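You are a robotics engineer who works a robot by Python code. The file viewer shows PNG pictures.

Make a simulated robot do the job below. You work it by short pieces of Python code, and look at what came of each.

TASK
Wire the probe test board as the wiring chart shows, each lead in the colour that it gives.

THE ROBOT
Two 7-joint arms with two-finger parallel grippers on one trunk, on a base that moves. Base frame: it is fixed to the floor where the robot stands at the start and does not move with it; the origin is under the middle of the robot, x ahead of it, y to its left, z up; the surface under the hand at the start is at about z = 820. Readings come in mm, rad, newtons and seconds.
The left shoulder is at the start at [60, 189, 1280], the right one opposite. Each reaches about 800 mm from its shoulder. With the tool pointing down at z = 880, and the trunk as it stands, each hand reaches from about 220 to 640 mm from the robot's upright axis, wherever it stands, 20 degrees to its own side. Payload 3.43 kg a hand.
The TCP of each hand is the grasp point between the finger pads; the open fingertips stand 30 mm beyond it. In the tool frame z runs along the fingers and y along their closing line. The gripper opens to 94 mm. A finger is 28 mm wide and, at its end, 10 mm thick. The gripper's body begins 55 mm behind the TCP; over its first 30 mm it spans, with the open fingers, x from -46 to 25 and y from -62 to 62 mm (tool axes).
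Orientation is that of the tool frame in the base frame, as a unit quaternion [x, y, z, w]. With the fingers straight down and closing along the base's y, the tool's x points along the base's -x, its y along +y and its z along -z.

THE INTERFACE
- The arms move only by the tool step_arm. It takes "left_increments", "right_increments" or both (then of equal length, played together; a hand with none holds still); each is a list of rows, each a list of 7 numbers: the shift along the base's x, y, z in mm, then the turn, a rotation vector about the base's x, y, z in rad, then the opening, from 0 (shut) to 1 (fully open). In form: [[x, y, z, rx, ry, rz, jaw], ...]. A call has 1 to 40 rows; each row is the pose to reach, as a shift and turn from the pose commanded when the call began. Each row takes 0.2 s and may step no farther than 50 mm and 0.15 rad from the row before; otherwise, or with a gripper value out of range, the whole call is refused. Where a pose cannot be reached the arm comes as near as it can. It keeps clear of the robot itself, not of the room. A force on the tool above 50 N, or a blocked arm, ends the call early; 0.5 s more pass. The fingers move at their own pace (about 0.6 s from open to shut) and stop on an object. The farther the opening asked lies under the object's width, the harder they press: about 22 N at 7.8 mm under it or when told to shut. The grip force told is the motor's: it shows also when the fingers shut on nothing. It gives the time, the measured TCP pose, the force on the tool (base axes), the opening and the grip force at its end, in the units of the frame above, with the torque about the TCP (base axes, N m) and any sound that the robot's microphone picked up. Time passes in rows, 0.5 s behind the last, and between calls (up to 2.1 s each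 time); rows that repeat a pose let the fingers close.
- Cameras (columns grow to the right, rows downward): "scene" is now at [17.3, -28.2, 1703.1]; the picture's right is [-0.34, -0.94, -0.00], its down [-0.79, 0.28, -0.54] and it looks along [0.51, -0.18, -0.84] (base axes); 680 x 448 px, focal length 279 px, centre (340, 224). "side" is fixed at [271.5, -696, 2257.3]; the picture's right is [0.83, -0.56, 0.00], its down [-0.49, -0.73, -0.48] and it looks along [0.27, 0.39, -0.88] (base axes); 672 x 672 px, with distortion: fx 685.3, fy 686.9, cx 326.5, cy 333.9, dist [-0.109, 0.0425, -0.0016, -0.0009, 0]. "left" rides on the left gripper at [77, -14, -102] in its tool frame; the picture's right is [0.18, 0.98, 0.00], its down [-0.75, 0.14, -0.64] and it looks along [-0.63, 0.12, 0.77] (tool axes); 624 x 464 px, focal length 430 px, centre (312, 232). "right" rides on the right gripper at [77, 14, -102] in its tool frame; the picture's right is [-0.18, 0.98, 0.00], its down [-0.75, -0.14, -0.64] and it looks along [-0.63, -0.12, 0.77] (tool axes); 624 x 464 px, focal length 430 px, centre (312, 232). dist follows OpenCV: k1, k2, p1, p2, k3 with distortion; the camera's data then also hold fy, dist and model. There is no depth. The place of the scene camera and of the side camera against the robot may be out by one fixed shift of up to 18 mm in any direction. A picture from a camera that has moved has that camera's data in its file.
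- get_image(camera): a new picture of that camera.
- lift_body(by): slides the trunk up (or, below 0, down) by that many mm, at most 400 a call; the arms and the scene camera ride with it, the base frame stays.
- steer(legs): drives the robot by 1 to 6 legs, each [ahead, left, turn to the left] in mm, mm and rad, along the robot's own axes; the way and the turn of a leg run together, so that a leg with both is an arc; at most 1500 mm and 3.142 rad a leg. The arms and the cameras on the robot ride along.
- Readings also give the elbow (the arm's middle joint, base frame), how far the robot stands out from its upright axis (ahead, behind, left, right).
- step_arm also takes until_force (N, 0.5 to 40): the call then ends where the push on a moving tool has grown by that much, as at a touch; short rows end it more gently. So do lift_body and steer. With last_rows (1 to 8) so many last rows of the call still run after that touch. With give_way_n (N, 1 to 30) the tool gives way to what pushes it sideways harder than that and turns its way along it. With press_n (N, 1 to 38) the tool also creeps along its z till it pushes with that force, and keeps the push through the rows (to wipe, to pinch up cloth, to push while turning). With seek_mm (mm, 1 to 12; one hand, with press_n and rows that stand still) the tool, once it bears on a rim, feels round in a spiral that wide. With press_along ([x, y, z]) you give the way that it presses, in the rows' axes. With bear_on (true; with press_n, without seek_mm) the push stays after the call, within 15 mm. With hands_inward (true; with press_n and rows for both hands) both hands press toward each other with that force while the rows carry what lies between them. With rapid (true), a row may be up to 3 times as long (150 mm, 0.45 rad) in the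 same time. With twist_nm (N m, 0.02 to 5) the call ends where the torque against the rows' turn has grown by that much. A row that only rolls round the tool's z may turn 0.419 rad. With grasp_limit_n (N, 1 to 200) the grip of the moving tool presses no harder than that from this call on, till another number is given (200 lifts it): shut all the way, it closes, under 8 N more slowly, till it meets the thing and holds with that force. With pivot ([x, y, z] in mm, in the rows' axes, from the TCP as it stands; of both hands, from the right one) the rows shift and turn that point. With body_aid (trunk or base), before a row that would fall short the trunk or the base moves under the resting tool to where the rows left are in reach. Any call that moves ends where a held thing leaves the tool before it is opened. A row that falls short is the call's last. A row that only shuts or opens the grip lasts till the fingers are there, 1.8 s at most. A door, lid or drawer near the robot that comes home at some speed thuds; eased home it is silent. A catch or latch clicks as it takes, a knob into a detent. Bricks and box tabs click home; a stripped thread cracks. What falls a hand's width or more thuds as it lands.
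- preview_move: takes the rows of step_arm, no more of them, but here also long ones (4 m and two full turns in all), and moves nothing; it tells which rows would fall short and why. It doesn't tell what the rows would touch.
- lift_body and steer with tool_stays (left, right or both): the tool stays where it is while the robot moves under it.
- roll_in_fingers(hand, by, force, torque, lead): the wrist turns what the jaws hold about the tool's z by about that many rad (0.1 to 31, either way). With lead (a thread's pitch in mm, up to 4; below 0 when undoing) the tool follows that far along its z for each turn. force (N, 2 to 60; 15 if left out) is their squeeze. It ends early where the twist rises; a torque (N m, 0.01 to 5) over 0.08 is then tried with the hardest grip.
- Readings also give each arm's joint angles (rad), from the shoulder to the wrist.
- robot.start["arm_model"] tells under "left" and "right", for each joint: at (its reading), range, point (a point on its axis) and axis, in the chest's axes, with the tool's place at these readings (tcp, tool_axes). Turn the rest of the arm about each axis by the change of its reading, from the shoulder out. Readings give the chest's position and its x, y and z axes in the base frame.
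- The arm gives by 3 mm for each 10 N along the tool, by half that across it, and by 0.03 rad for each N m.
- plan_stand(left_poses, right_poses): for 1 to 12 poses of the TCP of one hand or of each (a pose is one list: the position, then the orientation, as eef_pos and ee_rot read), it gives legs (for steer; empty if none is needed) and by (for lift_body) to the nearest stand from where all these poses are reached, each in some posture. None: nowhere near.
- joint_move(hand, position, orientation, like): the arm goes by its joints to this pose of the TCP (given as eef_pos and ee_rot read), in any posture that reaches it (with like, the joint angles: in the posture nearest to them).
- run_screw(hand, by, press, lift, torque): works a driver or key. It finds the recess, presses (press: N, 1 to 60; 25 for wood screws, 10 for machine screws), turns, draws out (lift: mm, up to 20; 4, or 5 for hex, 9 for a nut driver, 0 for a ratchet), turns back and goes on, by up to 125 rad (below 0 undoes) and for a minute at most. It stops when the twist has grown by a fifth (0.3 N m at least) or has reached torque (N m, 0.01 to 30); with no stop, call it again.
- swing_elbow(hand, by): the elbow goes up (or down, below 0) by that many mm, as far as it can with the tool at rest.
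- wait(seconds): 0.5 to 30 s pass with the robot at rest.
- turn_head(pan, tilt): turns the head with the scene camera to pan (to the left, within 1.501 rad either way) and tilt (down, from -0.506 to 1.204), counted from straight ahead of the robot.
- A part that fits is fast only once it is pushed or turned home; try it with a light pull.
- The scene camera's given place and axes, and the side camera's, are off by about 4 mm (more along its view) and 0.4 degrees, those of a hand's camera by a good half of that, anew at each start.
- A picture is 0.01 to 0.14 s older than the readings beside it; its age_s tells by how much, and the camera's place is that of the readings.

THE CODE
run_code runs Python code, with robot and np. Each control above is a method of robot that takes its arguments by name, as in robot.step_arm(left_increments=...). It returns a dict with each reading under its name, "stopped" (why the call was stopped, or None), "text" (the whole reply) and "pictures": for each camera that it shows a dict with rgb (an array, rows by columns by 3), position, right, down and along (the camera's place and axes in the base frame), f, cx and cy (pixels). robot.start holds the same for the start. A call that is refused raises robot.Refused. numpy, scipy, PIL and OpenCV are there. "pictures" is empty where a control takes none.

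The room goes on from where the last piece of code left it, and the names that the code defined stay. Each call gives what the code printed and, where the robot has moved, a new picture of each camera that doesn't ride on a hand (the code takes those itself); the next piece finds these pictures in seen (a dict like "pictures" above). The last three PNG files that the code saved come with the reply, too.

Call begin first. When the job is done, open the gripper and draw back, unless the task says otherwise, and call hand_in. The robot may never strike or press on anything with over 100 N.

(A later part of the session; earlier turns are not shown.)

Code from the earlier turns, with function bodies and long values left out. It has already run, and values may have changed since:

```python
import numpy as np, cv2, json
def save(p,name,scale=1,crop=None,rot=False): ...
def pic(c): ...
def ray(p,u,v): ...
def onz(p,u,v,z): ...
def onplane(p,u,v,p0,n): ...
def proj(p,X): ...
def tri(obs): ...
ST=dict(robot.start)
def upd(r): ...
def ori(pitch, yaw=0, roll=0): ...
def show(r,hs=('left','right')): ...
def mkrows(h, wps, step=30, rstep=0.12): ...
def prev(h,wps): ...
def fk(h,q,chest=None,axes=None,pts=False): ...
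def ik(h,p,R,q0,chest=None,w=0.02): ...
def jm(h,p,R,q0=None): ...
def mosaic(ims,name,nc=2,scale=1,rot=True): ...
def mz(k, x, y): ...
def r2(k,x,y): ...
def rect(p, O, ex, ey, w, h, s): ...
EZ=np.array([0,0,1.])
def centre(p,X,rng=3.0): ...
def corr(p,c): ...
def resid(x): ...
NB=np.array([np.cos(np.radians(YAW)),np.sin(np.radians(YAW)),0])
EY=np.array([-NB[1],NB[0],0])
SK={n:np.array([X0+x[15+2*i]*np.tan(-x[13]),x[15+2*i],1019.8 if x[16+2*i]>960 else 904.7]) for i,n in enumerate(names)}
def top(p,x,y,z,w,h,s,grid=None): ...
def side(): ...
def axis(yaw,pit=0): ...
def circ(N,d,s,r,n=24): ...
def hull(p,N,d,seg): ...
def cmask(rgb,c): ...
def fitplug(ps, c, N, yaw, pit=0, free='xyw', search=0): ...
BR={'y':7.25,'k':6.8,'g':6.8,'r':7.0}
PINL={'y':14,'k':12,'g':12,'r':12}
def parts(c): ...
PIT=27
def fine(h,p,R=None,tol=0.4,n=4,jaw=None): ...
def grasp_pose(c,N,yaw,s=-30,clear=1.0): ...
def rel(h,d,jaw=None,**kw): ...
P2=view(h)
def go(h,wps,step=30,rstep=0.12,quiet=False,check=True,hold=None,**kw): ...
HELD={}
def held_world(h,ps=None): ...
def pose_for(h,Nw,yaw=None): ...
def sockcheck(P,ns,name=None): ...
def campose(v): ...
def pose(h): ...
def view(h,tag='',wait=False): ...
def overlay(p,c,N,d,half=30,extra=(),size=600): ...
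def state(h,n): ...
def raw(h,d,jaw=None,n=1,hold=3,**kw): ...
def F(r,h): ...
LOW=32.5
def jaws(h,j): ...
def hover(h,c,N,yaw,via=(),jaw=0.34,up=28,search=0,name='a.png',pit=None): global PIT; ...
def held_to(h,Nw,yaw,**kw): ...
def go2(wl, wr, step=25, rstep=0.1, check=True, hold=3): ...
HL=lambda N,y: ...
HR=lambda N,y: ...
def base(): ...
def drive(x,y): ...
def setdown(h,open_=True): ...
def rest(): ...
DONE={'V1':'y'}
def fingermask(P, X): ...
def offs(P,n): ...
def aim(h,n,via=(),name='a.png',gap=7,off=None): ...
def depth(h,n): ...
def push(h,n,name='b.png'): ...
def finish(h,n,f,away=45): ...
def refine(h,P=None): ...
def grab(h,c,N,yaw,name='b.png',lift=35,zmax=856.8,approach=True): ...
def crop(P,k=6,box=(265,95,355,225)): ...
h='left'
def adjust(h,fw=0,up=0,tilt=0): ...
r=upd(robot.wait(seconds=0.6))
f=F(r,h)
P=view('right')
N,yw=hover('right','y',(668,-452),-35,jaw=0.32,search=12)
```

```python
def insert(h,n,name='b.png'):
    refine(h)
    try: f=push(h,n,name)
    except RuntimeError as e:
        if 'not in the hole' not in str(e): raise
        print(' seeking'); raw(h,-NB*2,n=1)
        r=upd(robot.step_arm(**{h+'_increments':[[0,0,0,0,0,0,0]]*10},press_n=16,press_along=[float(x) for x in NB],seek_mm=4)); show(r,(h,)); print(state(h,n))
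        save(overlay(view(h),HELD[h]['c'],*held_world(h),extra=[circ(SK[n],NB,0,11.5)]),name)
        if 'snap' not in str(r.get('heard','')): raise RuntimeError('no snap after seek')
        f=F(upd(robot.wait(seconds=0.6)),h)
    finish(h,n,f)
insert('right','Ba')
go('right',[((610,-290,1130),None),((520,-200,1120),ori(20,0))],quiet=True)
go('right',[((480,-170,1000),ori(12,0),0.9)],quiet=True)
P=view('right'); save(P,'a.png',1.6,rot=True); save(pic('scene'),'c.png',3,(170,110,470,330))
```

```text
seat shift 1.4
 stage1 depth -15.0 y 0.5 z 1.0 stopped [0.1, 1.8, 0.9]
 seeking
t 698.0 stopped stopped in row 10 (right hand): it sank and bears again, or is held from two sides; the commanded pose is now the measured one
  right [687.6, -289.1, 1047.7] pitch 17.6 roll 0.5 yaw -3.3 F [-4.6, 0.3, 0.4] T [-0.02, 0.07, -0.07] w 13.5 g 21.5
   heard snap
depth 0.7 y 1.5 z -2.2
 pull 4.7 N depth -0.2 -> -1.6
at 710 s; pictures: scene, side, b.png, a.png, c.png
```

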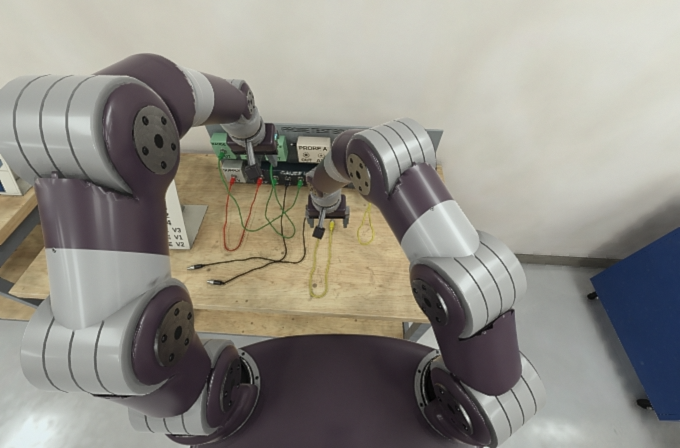

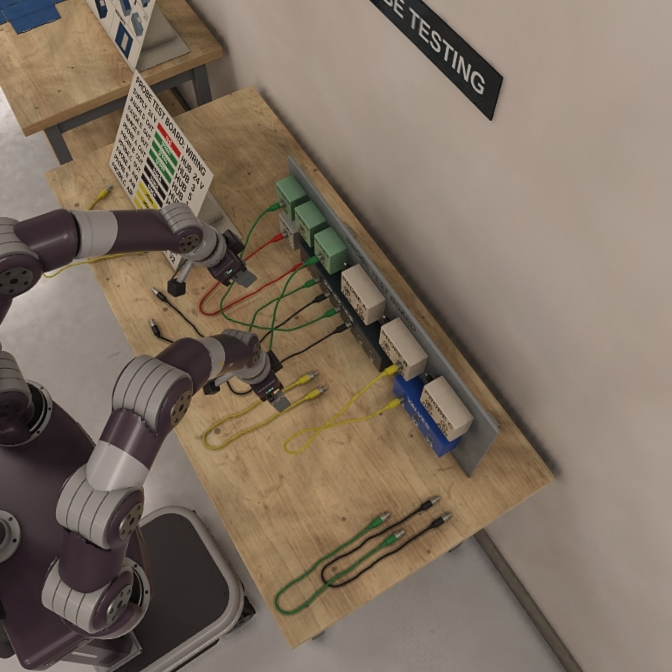

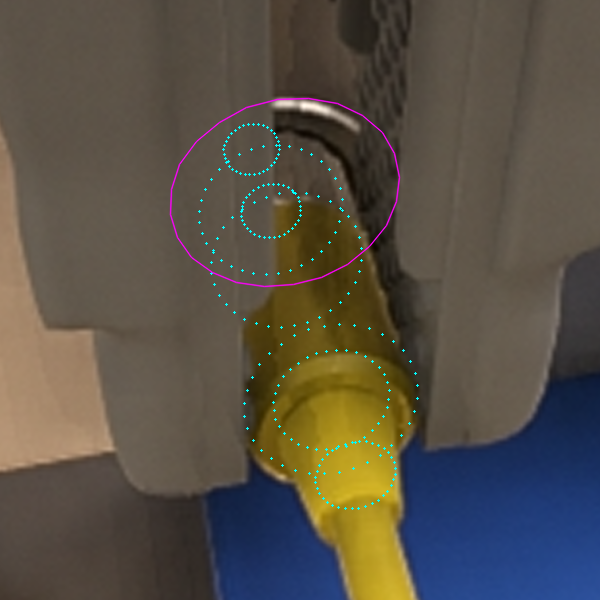

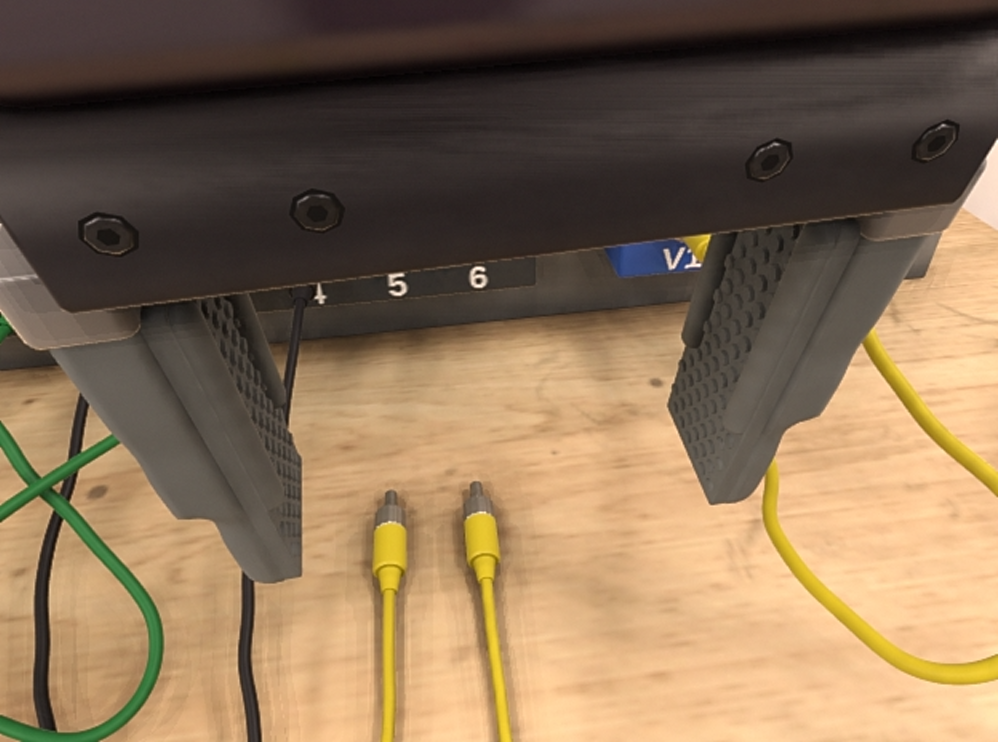

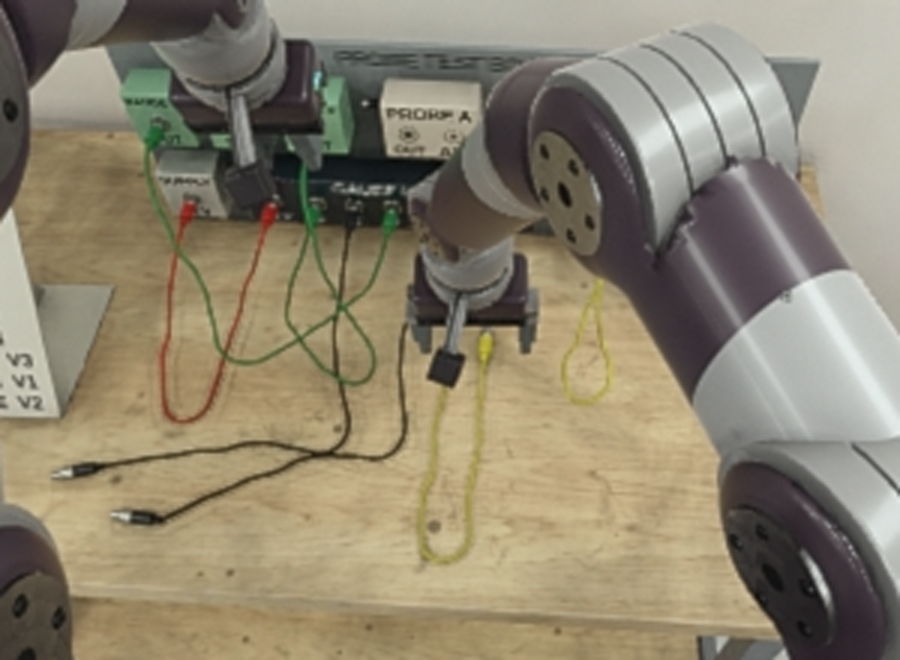

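```python
drive(-25,-235)
N,yw=hover('right','y',(606,-173),-2,via=[((520,-180,960),ori(PIT,0),0.3)],jaw=0.3,search=9)
grab('right','y',N,yw,name='c.png')
go('right',[HR((580,-190,1000),-10),HR((560,-260,1075),-20),HR((560,-400,1070),-25),HR((590,-430,950),-15)],step=20); print(ST['right_joint angles'])
save(pic('scene'),'b.png',3,(220,110,520,330))
```

```text
base [-28.1, -236.8, 0.007] None 
right plug [ 601.4 -174.   829.4] yaw -4.0 score 257 [-0.529, 1.182, 0.351, 0.913, -0.719, 0.377, 1.194]
touch z 853.0 stopped [0.5, 0.8, 0.8]
width 13.3 fw 32.2 down 24.7
 seat shift 0.2
t 726.5 stopped None
  right [558.5, -422.6, 974.2] pitch 26.9 roll -0.3 yaw -15.1 F [0.7, 0.2, 0.7] T [-0.04, -0.01, 0.03] w 13.3 g 22.0
[-0.061, 0.635, 0.621, 1.302, -0.833, 0.201, 1.115]
at 727 s; pictures: scene, side, a.png, c.png, b.png
```

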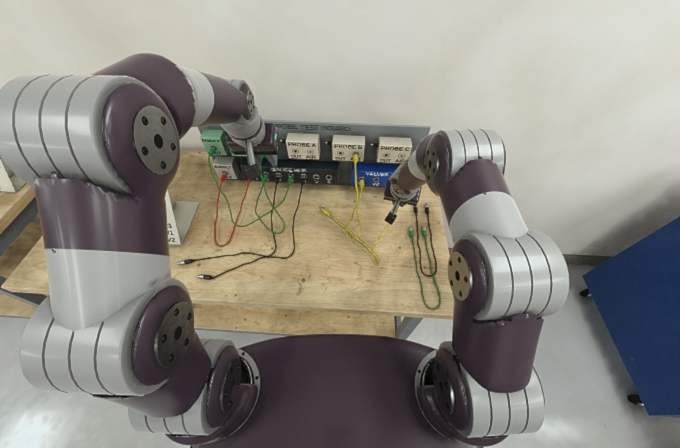

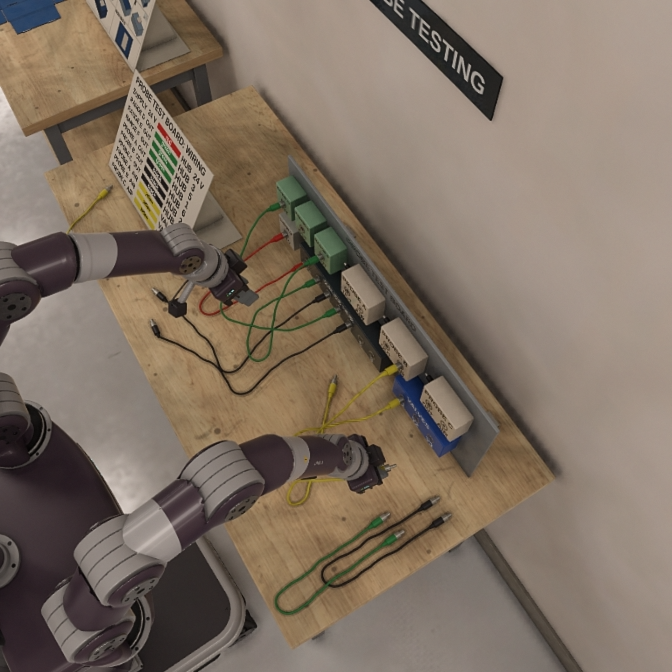

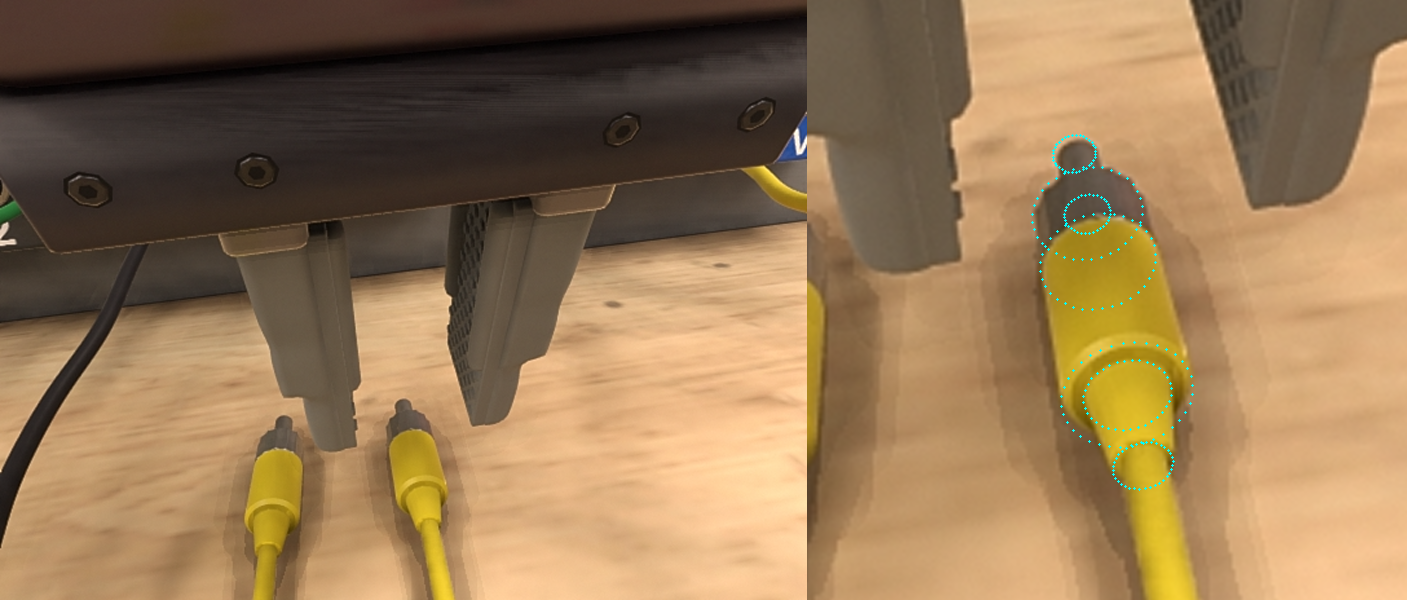

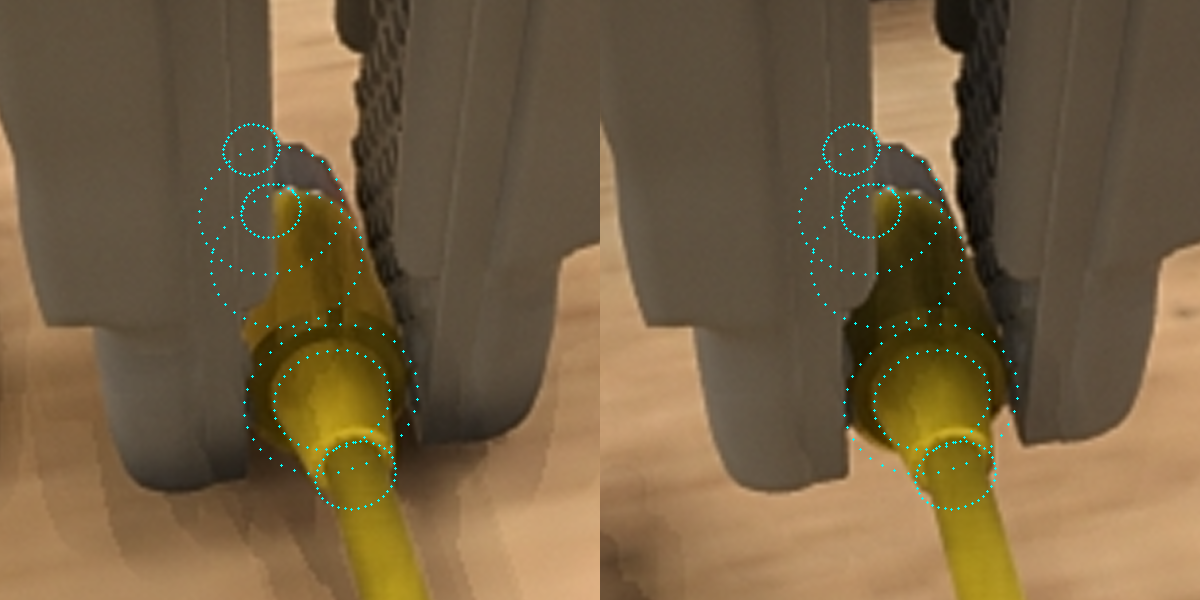

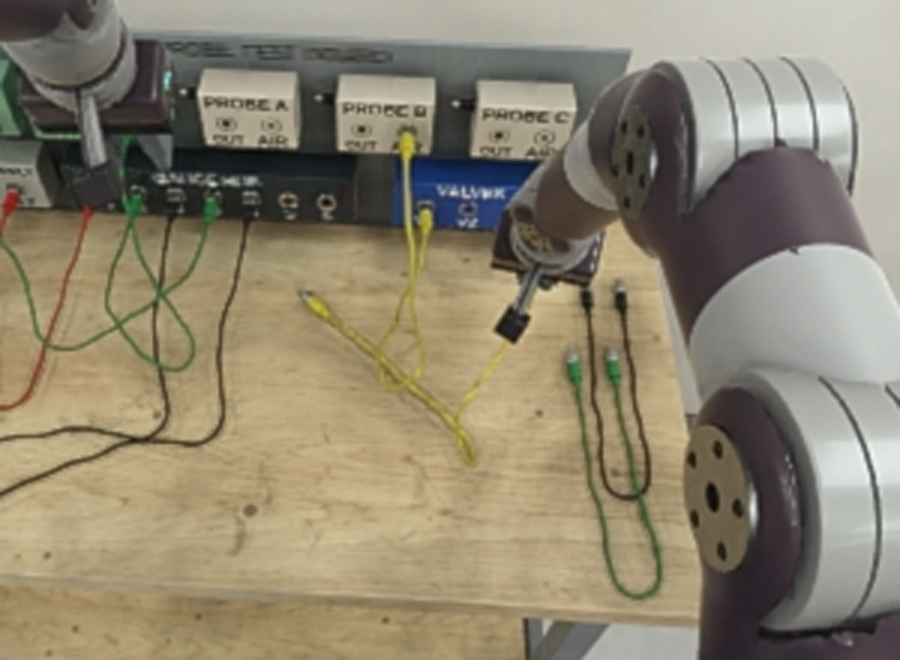

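```python
refine('right')
aim('right','V3',via=[HR((650,-425,915),-5)])
```

```text
seat shift -0.0
 aim V3 {'V2': [-1.3, 0.3, 0.1]} err 0.3 0.9 depth -20.6
 aim V3 {'V2': [-1.1, 0.7, 0.1]} err -0.8 0.2 depth -20.1
 aim V3 {'V2': [-0.4, 0.3, 0.1]} err -0.0 -0.2 depth -19.1
at 732 s; pictures: scene, side, a.png
```

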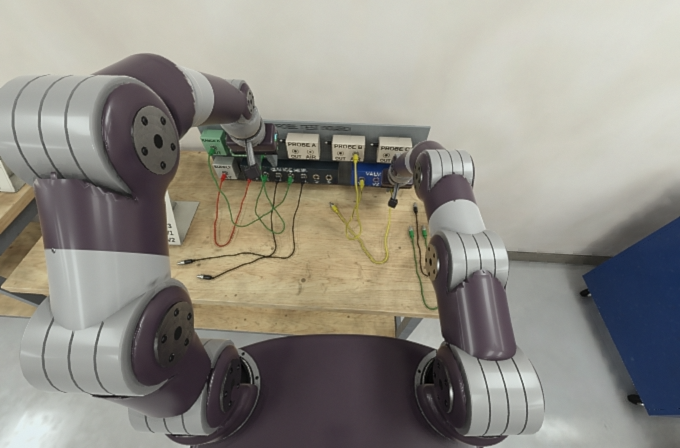

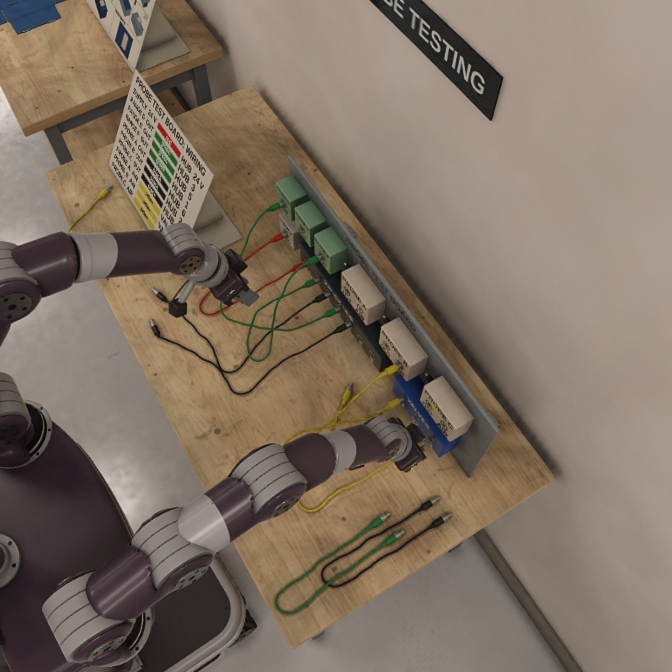

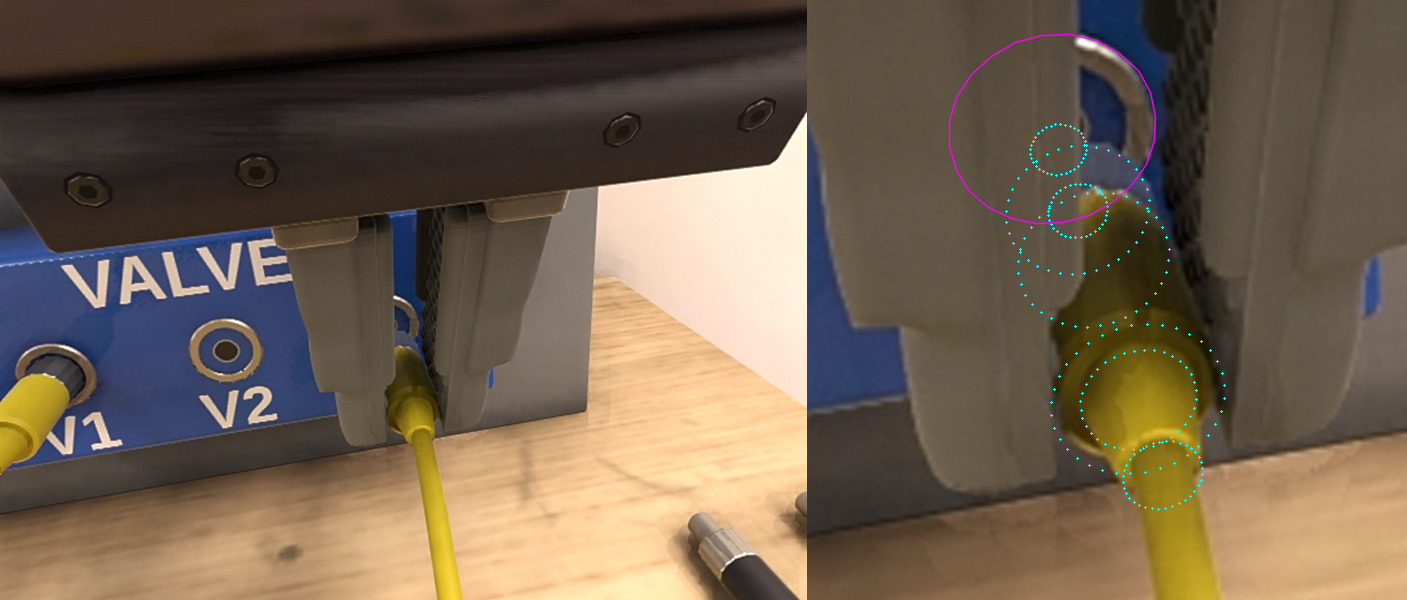

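```python
def insert(h,n,name='b.png',bias=(0,-0.5)):
    refine(h); raw(h,EY*bias[0]+EZ*bias[1],hold=2); cur=np.zeros(2)
    for o in [(0,0),(0,-1.8),(0,1.8),(1.8,0),(-1.8,0),None]:
        if o is None: raise RuntimeError('hole not found')
        if any(o):
            raw(h,-NB*3,n=2,hold=1); d=np.array(o)-cur; cur=np.array(o,float); raw(h,EY*d[0]+EZ*d[1])
        try: f=push(h,n,name); break
        except RuntimeError as e:
            if 'not in the hole' not in str(e): raise
    finish(h,n,f)
insert('right','V3')
go('right',[((600,-430,1080),None),((480,-330,1120),ori(15,0))],quiet=True)
go('right',[((470,-290,1040),ori(12,10),0.9)],quiet=True)
P=view('right'); save(P,'a.png',1.8,rot=True); save(top(P,580,-290,829,320,300,3,20),'c.png')
```

```text
seat shift -0.2
 stage1 depth -8.9 y -0.4 z -0.8 stopped [-0.9, -1.1, -0.5]
   HEARD snap
 stage2 depth -2.6 y 1.1 z 0.7 [-7.4  -0.16  2.06] snap True
 pull 5.6 N depth -2.2 -> -2.2
at 751 s; pictures: scene, side, b.png, a.png, c.png
```

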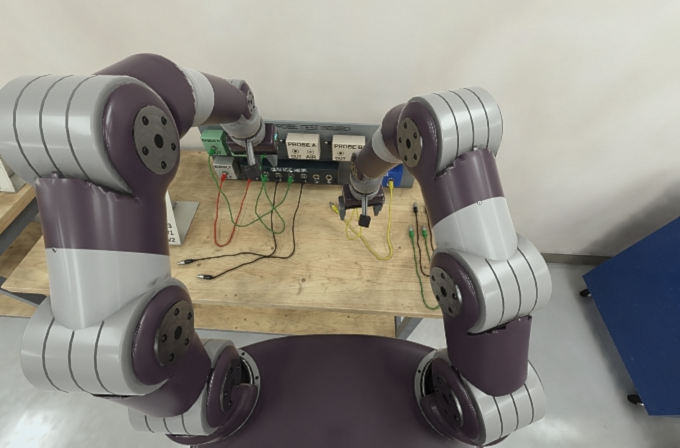

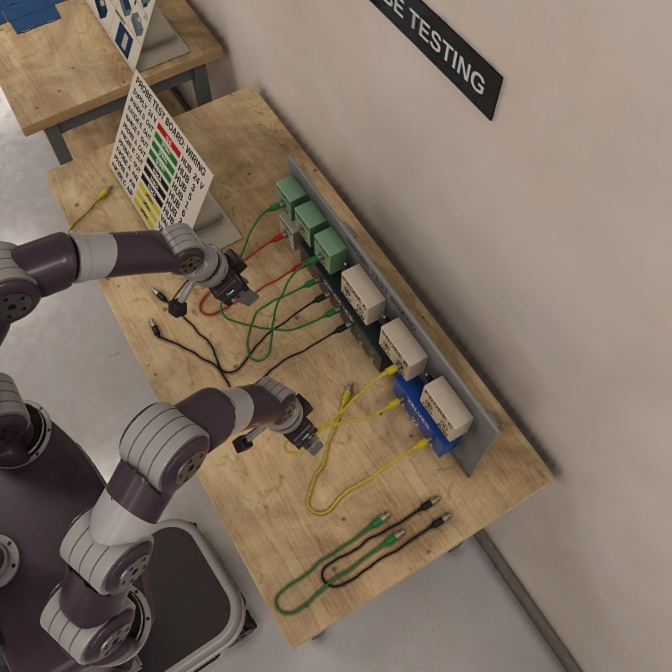

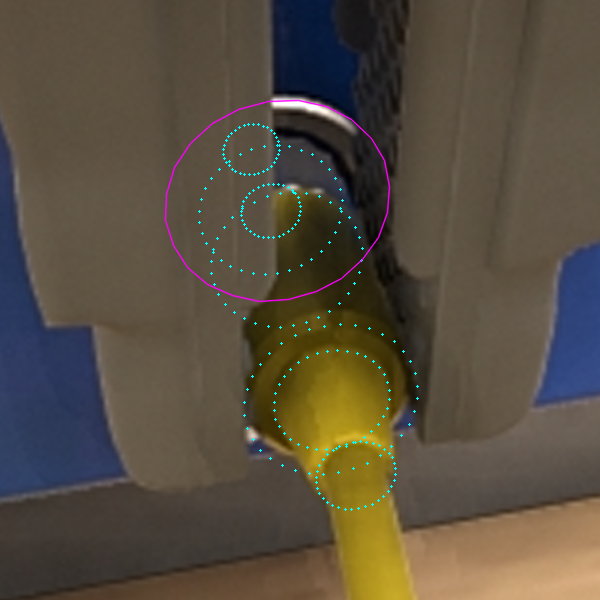

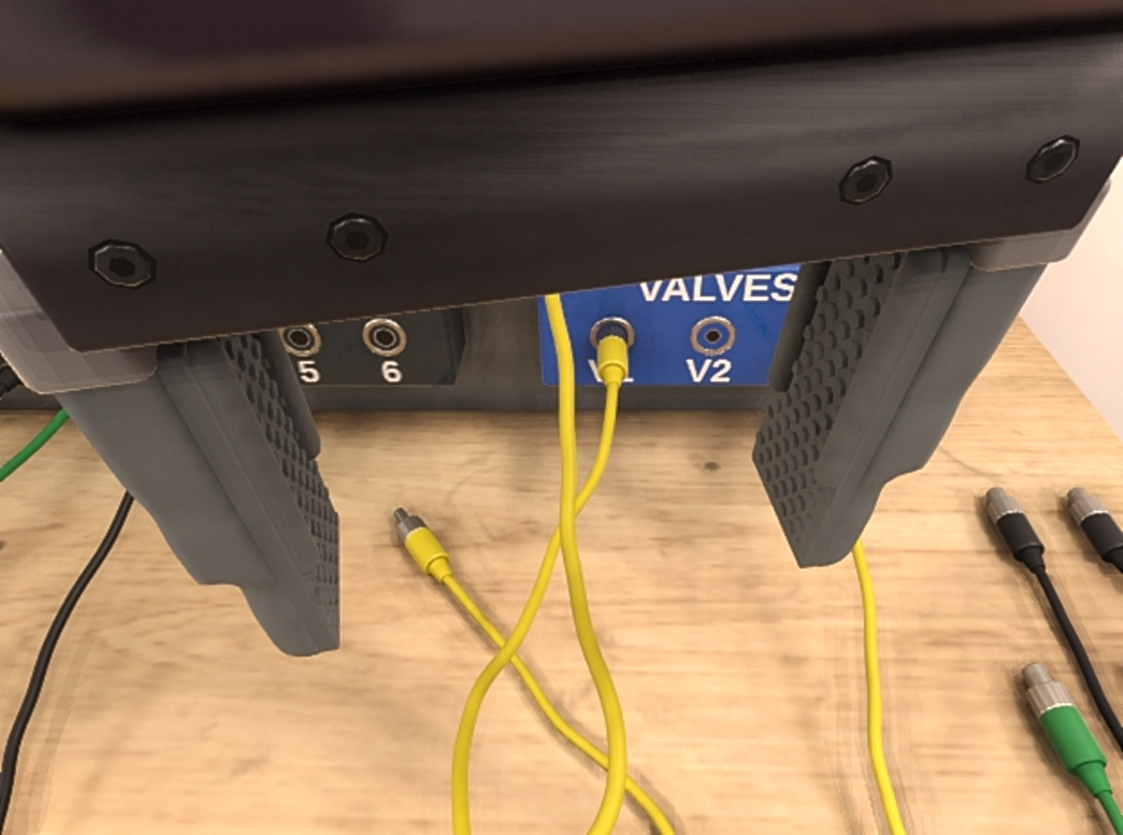

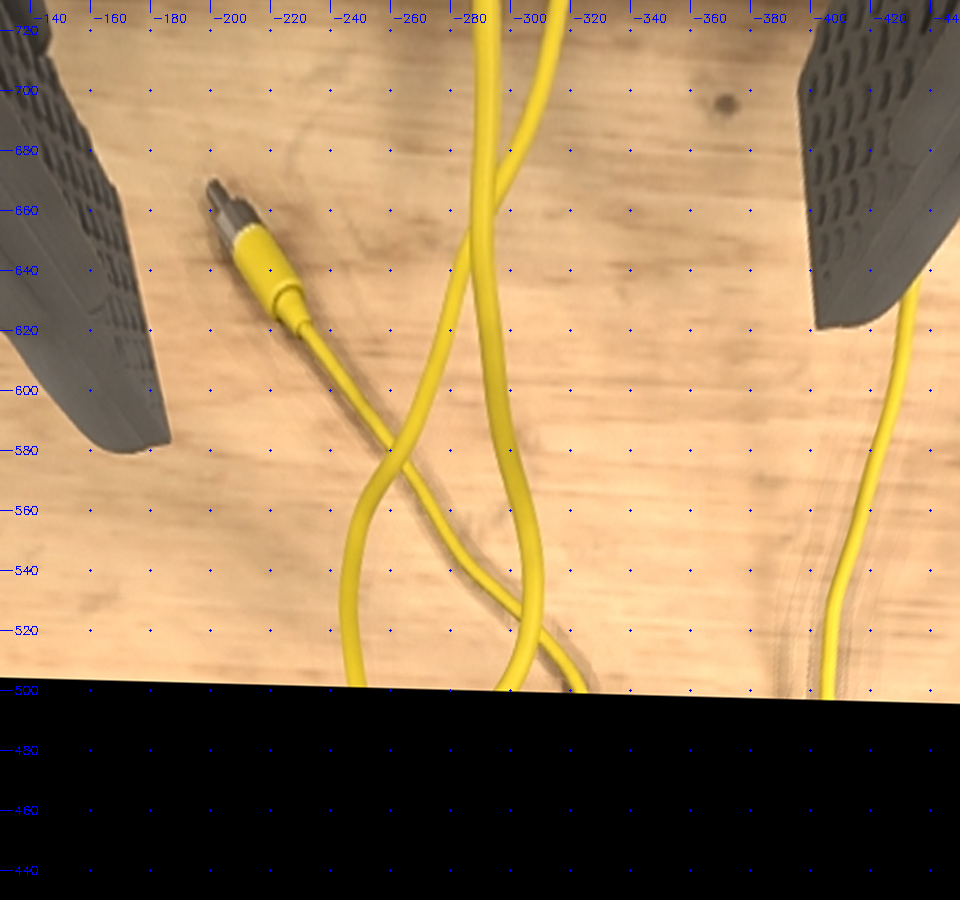

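```python
import inspect
P=pic('scene'); save(P,'scene',2)
P2=pic('side'); save(P2,'side',1.5)
print(base())
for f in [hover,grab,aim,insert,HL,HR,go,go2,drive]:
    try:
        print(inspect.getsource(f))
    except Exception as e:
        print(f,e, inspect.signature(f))
print(DONE)
```

```text
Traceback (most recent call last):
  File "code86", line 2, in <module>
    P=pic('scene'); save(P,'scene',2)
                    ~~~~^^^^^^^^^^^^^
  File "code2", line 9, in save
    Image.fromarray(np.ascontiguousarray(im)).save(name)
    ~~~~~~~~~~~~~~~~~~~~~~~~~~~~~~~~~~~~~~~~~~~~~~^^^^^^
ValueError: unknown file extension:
at 751 s; pictures: none, as the robot has not moved
```

```python
import inspect
P=pic('scene'); save(P,'scene.png',2)
P2=pic('side'); save(P2,'side.png',1.5)
print(base())
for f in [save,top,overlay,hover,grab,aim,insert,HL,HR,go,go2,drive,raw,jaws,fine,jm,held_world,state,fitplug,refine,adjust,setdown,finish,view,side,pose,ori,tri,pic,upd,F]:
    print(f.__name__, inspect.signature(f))
print(DONE)
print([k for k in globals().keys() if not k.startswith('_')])
```

```text
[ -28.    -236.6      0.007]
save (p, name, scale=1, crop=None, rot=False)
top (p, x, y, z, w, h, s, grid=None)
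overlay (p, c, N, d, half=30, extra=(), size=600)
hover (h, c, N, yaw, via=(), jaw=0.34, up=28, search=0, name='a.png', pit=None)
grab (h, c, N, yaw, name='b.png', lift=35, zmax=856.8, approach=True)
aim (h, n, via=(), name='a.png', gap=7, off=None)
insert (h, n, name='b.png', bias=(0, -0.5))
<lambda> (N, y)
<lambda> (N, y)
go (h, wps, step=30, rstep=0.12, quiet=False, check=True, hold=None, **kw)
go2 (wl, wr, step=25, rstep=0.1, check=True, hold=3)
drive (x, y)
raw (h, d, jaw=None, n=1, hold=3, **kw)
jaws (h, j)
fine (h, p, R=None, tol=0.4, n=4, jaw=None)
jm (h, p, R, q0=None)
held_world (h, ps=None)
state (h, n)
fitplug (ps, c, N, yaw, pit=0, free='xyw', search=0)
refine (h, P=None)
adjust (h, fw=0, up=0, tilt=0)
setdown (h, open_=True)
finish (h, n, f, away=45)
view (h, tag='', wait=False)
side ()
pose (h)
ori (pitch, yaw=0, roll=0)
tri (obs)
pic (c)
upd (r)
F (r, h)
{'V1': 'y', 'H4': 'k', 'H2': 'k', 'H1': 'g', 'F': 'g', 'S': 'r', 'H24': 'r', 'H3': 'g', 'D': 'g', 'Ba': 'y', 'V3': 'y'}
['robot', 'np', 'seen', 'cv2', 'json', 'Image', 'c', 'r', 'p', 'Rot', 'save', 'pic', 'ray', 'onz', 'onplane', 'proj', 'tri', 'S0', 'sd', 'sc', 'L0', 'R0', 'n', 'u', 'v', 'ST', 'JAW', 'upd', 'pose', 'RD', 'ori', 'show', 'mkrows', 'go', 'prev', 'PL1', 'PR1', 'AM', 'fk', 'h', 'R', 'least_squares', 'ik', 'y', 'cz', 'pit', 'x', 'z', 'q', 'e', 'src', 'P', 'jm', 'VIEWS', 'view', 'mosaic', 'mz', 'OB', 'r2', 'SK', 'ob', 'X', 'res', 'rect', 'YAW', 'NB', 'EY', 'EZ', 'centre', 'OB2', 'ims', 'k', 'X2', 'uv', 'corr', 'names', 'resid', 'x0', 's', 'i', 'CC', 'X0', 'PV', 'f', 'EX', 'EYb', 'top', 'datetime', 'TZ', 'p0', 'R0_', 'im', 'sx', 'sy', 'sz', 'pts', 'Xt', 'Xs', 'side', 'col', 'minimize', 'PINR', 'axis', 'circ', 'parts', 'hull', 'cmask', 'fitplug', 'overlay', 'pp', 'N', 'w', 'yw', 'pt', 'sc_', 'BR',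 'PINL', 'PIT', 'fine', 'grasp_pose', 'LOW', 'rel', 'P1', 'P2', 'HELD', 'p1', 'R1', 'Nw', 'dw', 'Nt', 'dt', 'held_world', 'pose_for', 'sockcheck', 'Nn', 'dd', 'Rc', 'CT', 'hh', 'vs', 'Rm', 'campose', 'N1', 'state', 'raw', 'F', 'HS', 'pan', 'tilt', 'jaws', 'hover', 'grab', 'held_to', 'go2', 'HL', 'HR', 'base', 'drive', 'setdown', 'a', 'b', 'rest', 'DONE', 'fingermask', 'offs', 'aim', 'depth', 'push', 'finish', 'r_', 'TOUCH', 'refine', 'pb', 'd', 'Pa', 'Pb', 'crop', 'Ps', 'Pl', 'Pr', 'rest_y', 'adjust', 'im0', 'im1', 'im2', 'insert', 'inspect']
at 751 s; pictures: scene.png, side.png
```

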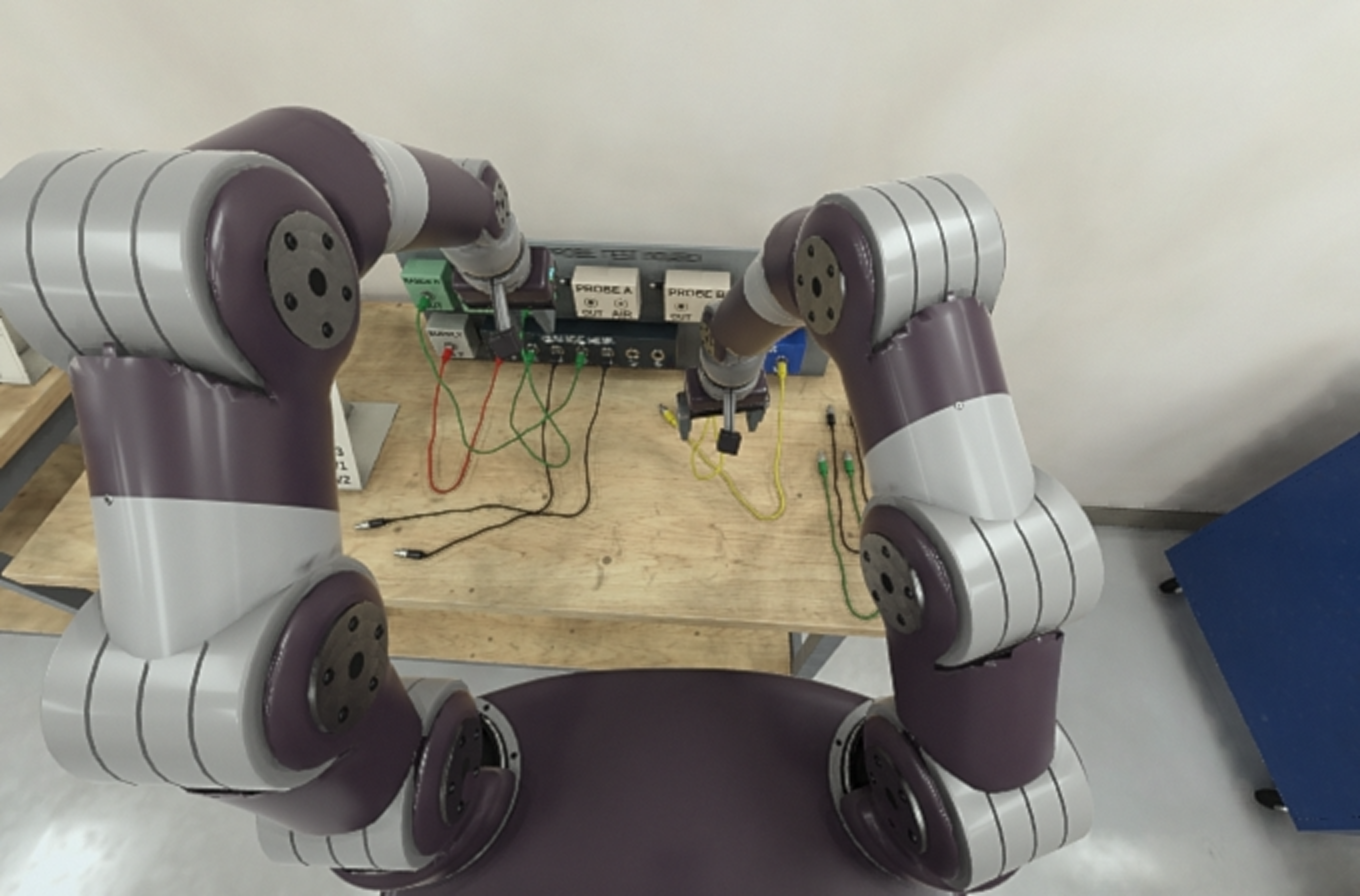

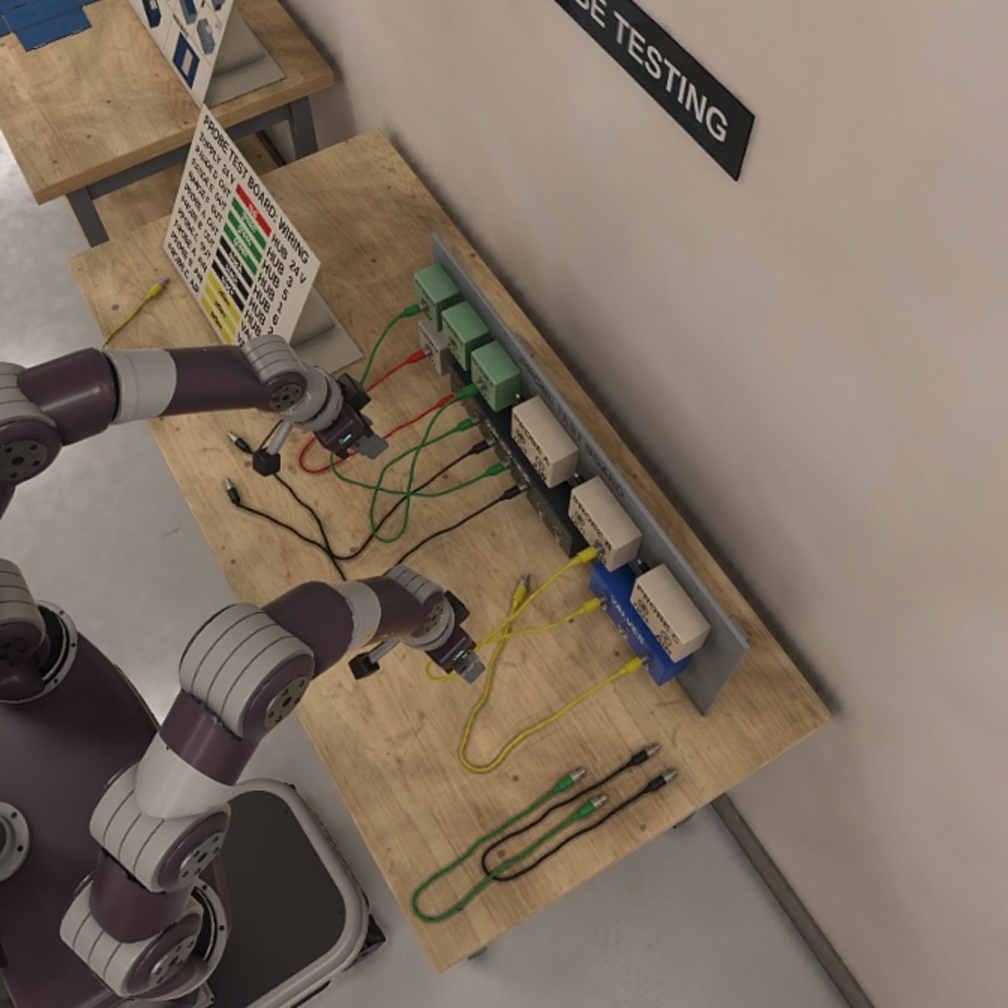

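```python
Pr=view('right'); save(Pr,'a.png',2,rot=True)
Ps=side()
im=top(Ps,520,-280,826,500,500,2,grid=50)
print(type(im))
print(pose('right'),pose('left'))
```

```text
<class 'numpy.ndarray'>
(array([ 470.432, -291.59 , 1037.064]), Rotation.from_matrix(array([[-0.965, -0.167,  0.204],
                            [-0.165,  0.986,  0.028],
                            [-0.206, -0.006, -0.979]]))) (array([ 506.228,  -57.07 , 1190.205]), Rotation.from_matrix(array([[-0.913,  0.005,  0.408],
                            [ 0.004,  1.   , -0.005],
                            [-0.408, -0.003, -0.913]])))
at 751 s; pictures: a.png
```

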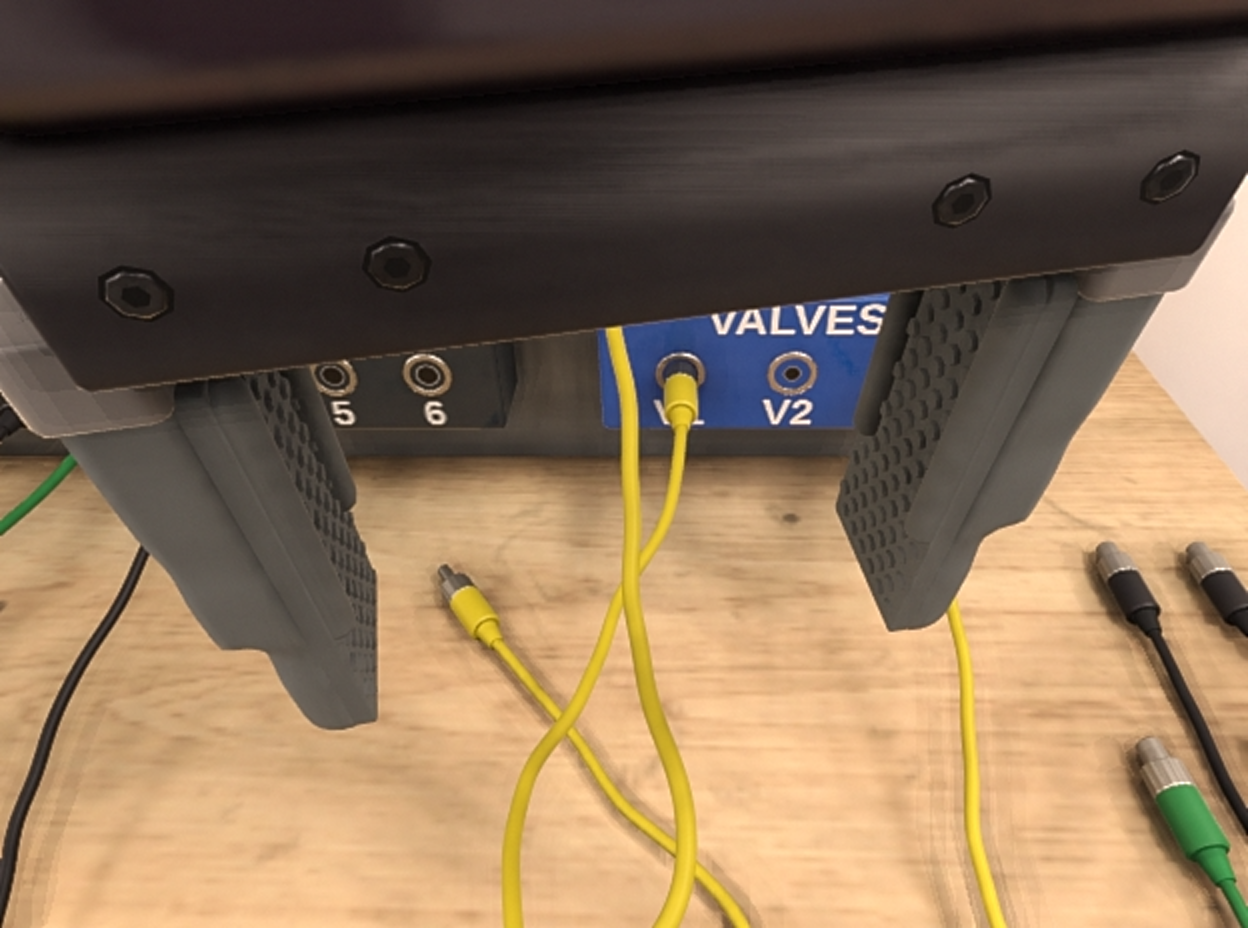

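```python
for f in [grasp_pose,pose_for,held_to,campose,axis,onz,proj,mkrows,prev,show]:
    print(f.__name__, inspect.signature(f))
print(LOW,PIT,PINL,BR,HELD.keys())
import dis
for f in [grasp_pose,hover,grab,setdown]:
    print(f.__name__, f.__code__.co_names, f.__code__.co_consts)
res=fitplug([Pr,Ps],'y',np.array([659,-207,829.5]),35,search=8)
print(res)
print(grasp_pose(np.array([659,-207,829.5]),35))
```

```text
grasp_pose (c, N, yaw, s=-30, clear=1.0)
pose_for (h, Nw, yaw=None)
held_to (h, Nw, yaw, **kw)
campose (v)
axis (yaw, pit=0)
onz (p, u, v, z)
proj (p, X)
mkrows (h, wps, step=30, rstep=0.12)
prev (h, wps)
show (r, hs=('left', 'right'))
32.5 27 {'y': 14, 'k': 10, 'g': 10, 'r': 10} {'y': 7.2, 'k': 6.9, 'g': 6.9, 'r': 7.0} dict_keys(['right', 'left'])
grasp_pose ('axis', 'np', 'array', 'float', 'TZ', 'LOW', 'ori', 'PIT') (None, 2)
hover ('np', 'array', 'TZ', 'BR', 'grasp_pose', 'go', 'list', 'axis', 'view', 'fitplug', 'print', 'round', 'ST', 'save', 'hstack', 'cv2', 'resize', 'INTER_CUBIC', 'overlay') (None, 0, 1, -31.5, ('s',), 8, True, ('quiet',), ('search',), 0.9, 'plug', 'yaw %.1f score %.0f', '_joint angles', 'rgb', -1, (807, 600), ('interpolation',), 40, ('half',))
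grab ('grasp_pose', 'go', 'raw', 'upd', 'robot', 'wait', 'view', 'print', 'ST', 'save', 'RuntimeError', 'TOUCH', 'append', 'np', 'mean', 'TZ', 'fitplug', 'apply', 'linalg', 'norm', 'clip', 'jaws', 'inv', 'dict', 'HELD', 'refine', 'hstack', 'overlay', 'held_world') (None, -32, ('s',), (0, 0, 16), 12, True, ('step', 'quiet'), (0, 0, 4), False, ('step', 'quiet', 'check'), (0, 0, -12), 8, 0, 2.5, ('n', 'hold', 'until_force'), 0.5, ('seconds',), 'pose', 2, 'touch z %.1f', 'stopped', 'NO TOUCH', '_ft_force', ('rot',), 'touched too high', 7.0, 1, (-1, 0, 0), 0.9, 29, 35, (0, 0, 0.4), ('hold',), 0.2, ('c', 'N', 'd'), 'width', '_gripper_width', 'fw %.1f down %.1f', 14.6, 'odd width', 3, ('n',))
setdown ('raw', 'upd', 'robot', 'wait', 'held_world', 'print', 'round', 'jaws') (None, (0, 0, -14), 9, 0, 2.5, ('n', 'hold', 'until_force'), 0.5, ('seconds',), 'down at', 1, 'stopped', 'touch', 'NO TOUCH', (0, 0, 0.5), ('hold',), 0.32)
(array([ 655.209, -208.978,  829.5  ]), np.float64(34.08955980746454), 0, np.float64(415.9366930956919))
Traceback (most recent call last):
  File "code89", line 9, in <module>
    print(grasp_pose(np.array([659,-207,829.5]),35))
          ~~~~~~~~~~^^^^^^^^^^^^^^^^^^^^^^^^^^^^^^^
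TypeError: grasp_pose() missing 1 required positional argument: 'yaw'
at 751 s; pictures: none, as the robot has not moved
```

```python
Ntrue=res[0].copy(); 
C=Ntrue-22*axis(34); Np=C+22*axis(12)
print(Np,grasp_pose('y',Np,12))
gp,gR=grasp_pose('y',Np,12,s=-31.5)[:2]
go('right',[(np.array([490,-200,1060.]),ori(22,8),0.44),(np.array([600,-200,1000.]),ori(27,10),0.44),(gp+np.array([0,0,40]),gR,0.44)],step=25)
Pr=view('right'); save(Pr,'a.png',2,rot=True)
Ps=side(); save(Ps,'b.png',3,crop=(230,300,480,560))
res=fitplug([Pr],'y',Ntrue,34,search=0); print(res)
```

```text
[ 658.489 -216.706  829.5  ] (array([ 629.145, -222.943,  855.7  ]), Rotation.from_matrix(array([[-0.872, -0.208,  0.444],
                            [-0.185,  0.978,  0.094],
                            [-0.454, -0.   , -0.891]])))
t 755.0 stopped None
  right [625.5, -224.0, 898.4] pitch 27.2 roll -0.2 yaw 11.9 F [0.0, -0.6, -0.7] T [0.03, 0.01, 0.0] w 41.7 g 0.1
(array([ 654.608, -207.841,  829.5  ]), np.float64(33.437351376464264), 0, np.float64(269.5109784442039))
at 755 s; pictures: scene, side, a.png, b.png
```

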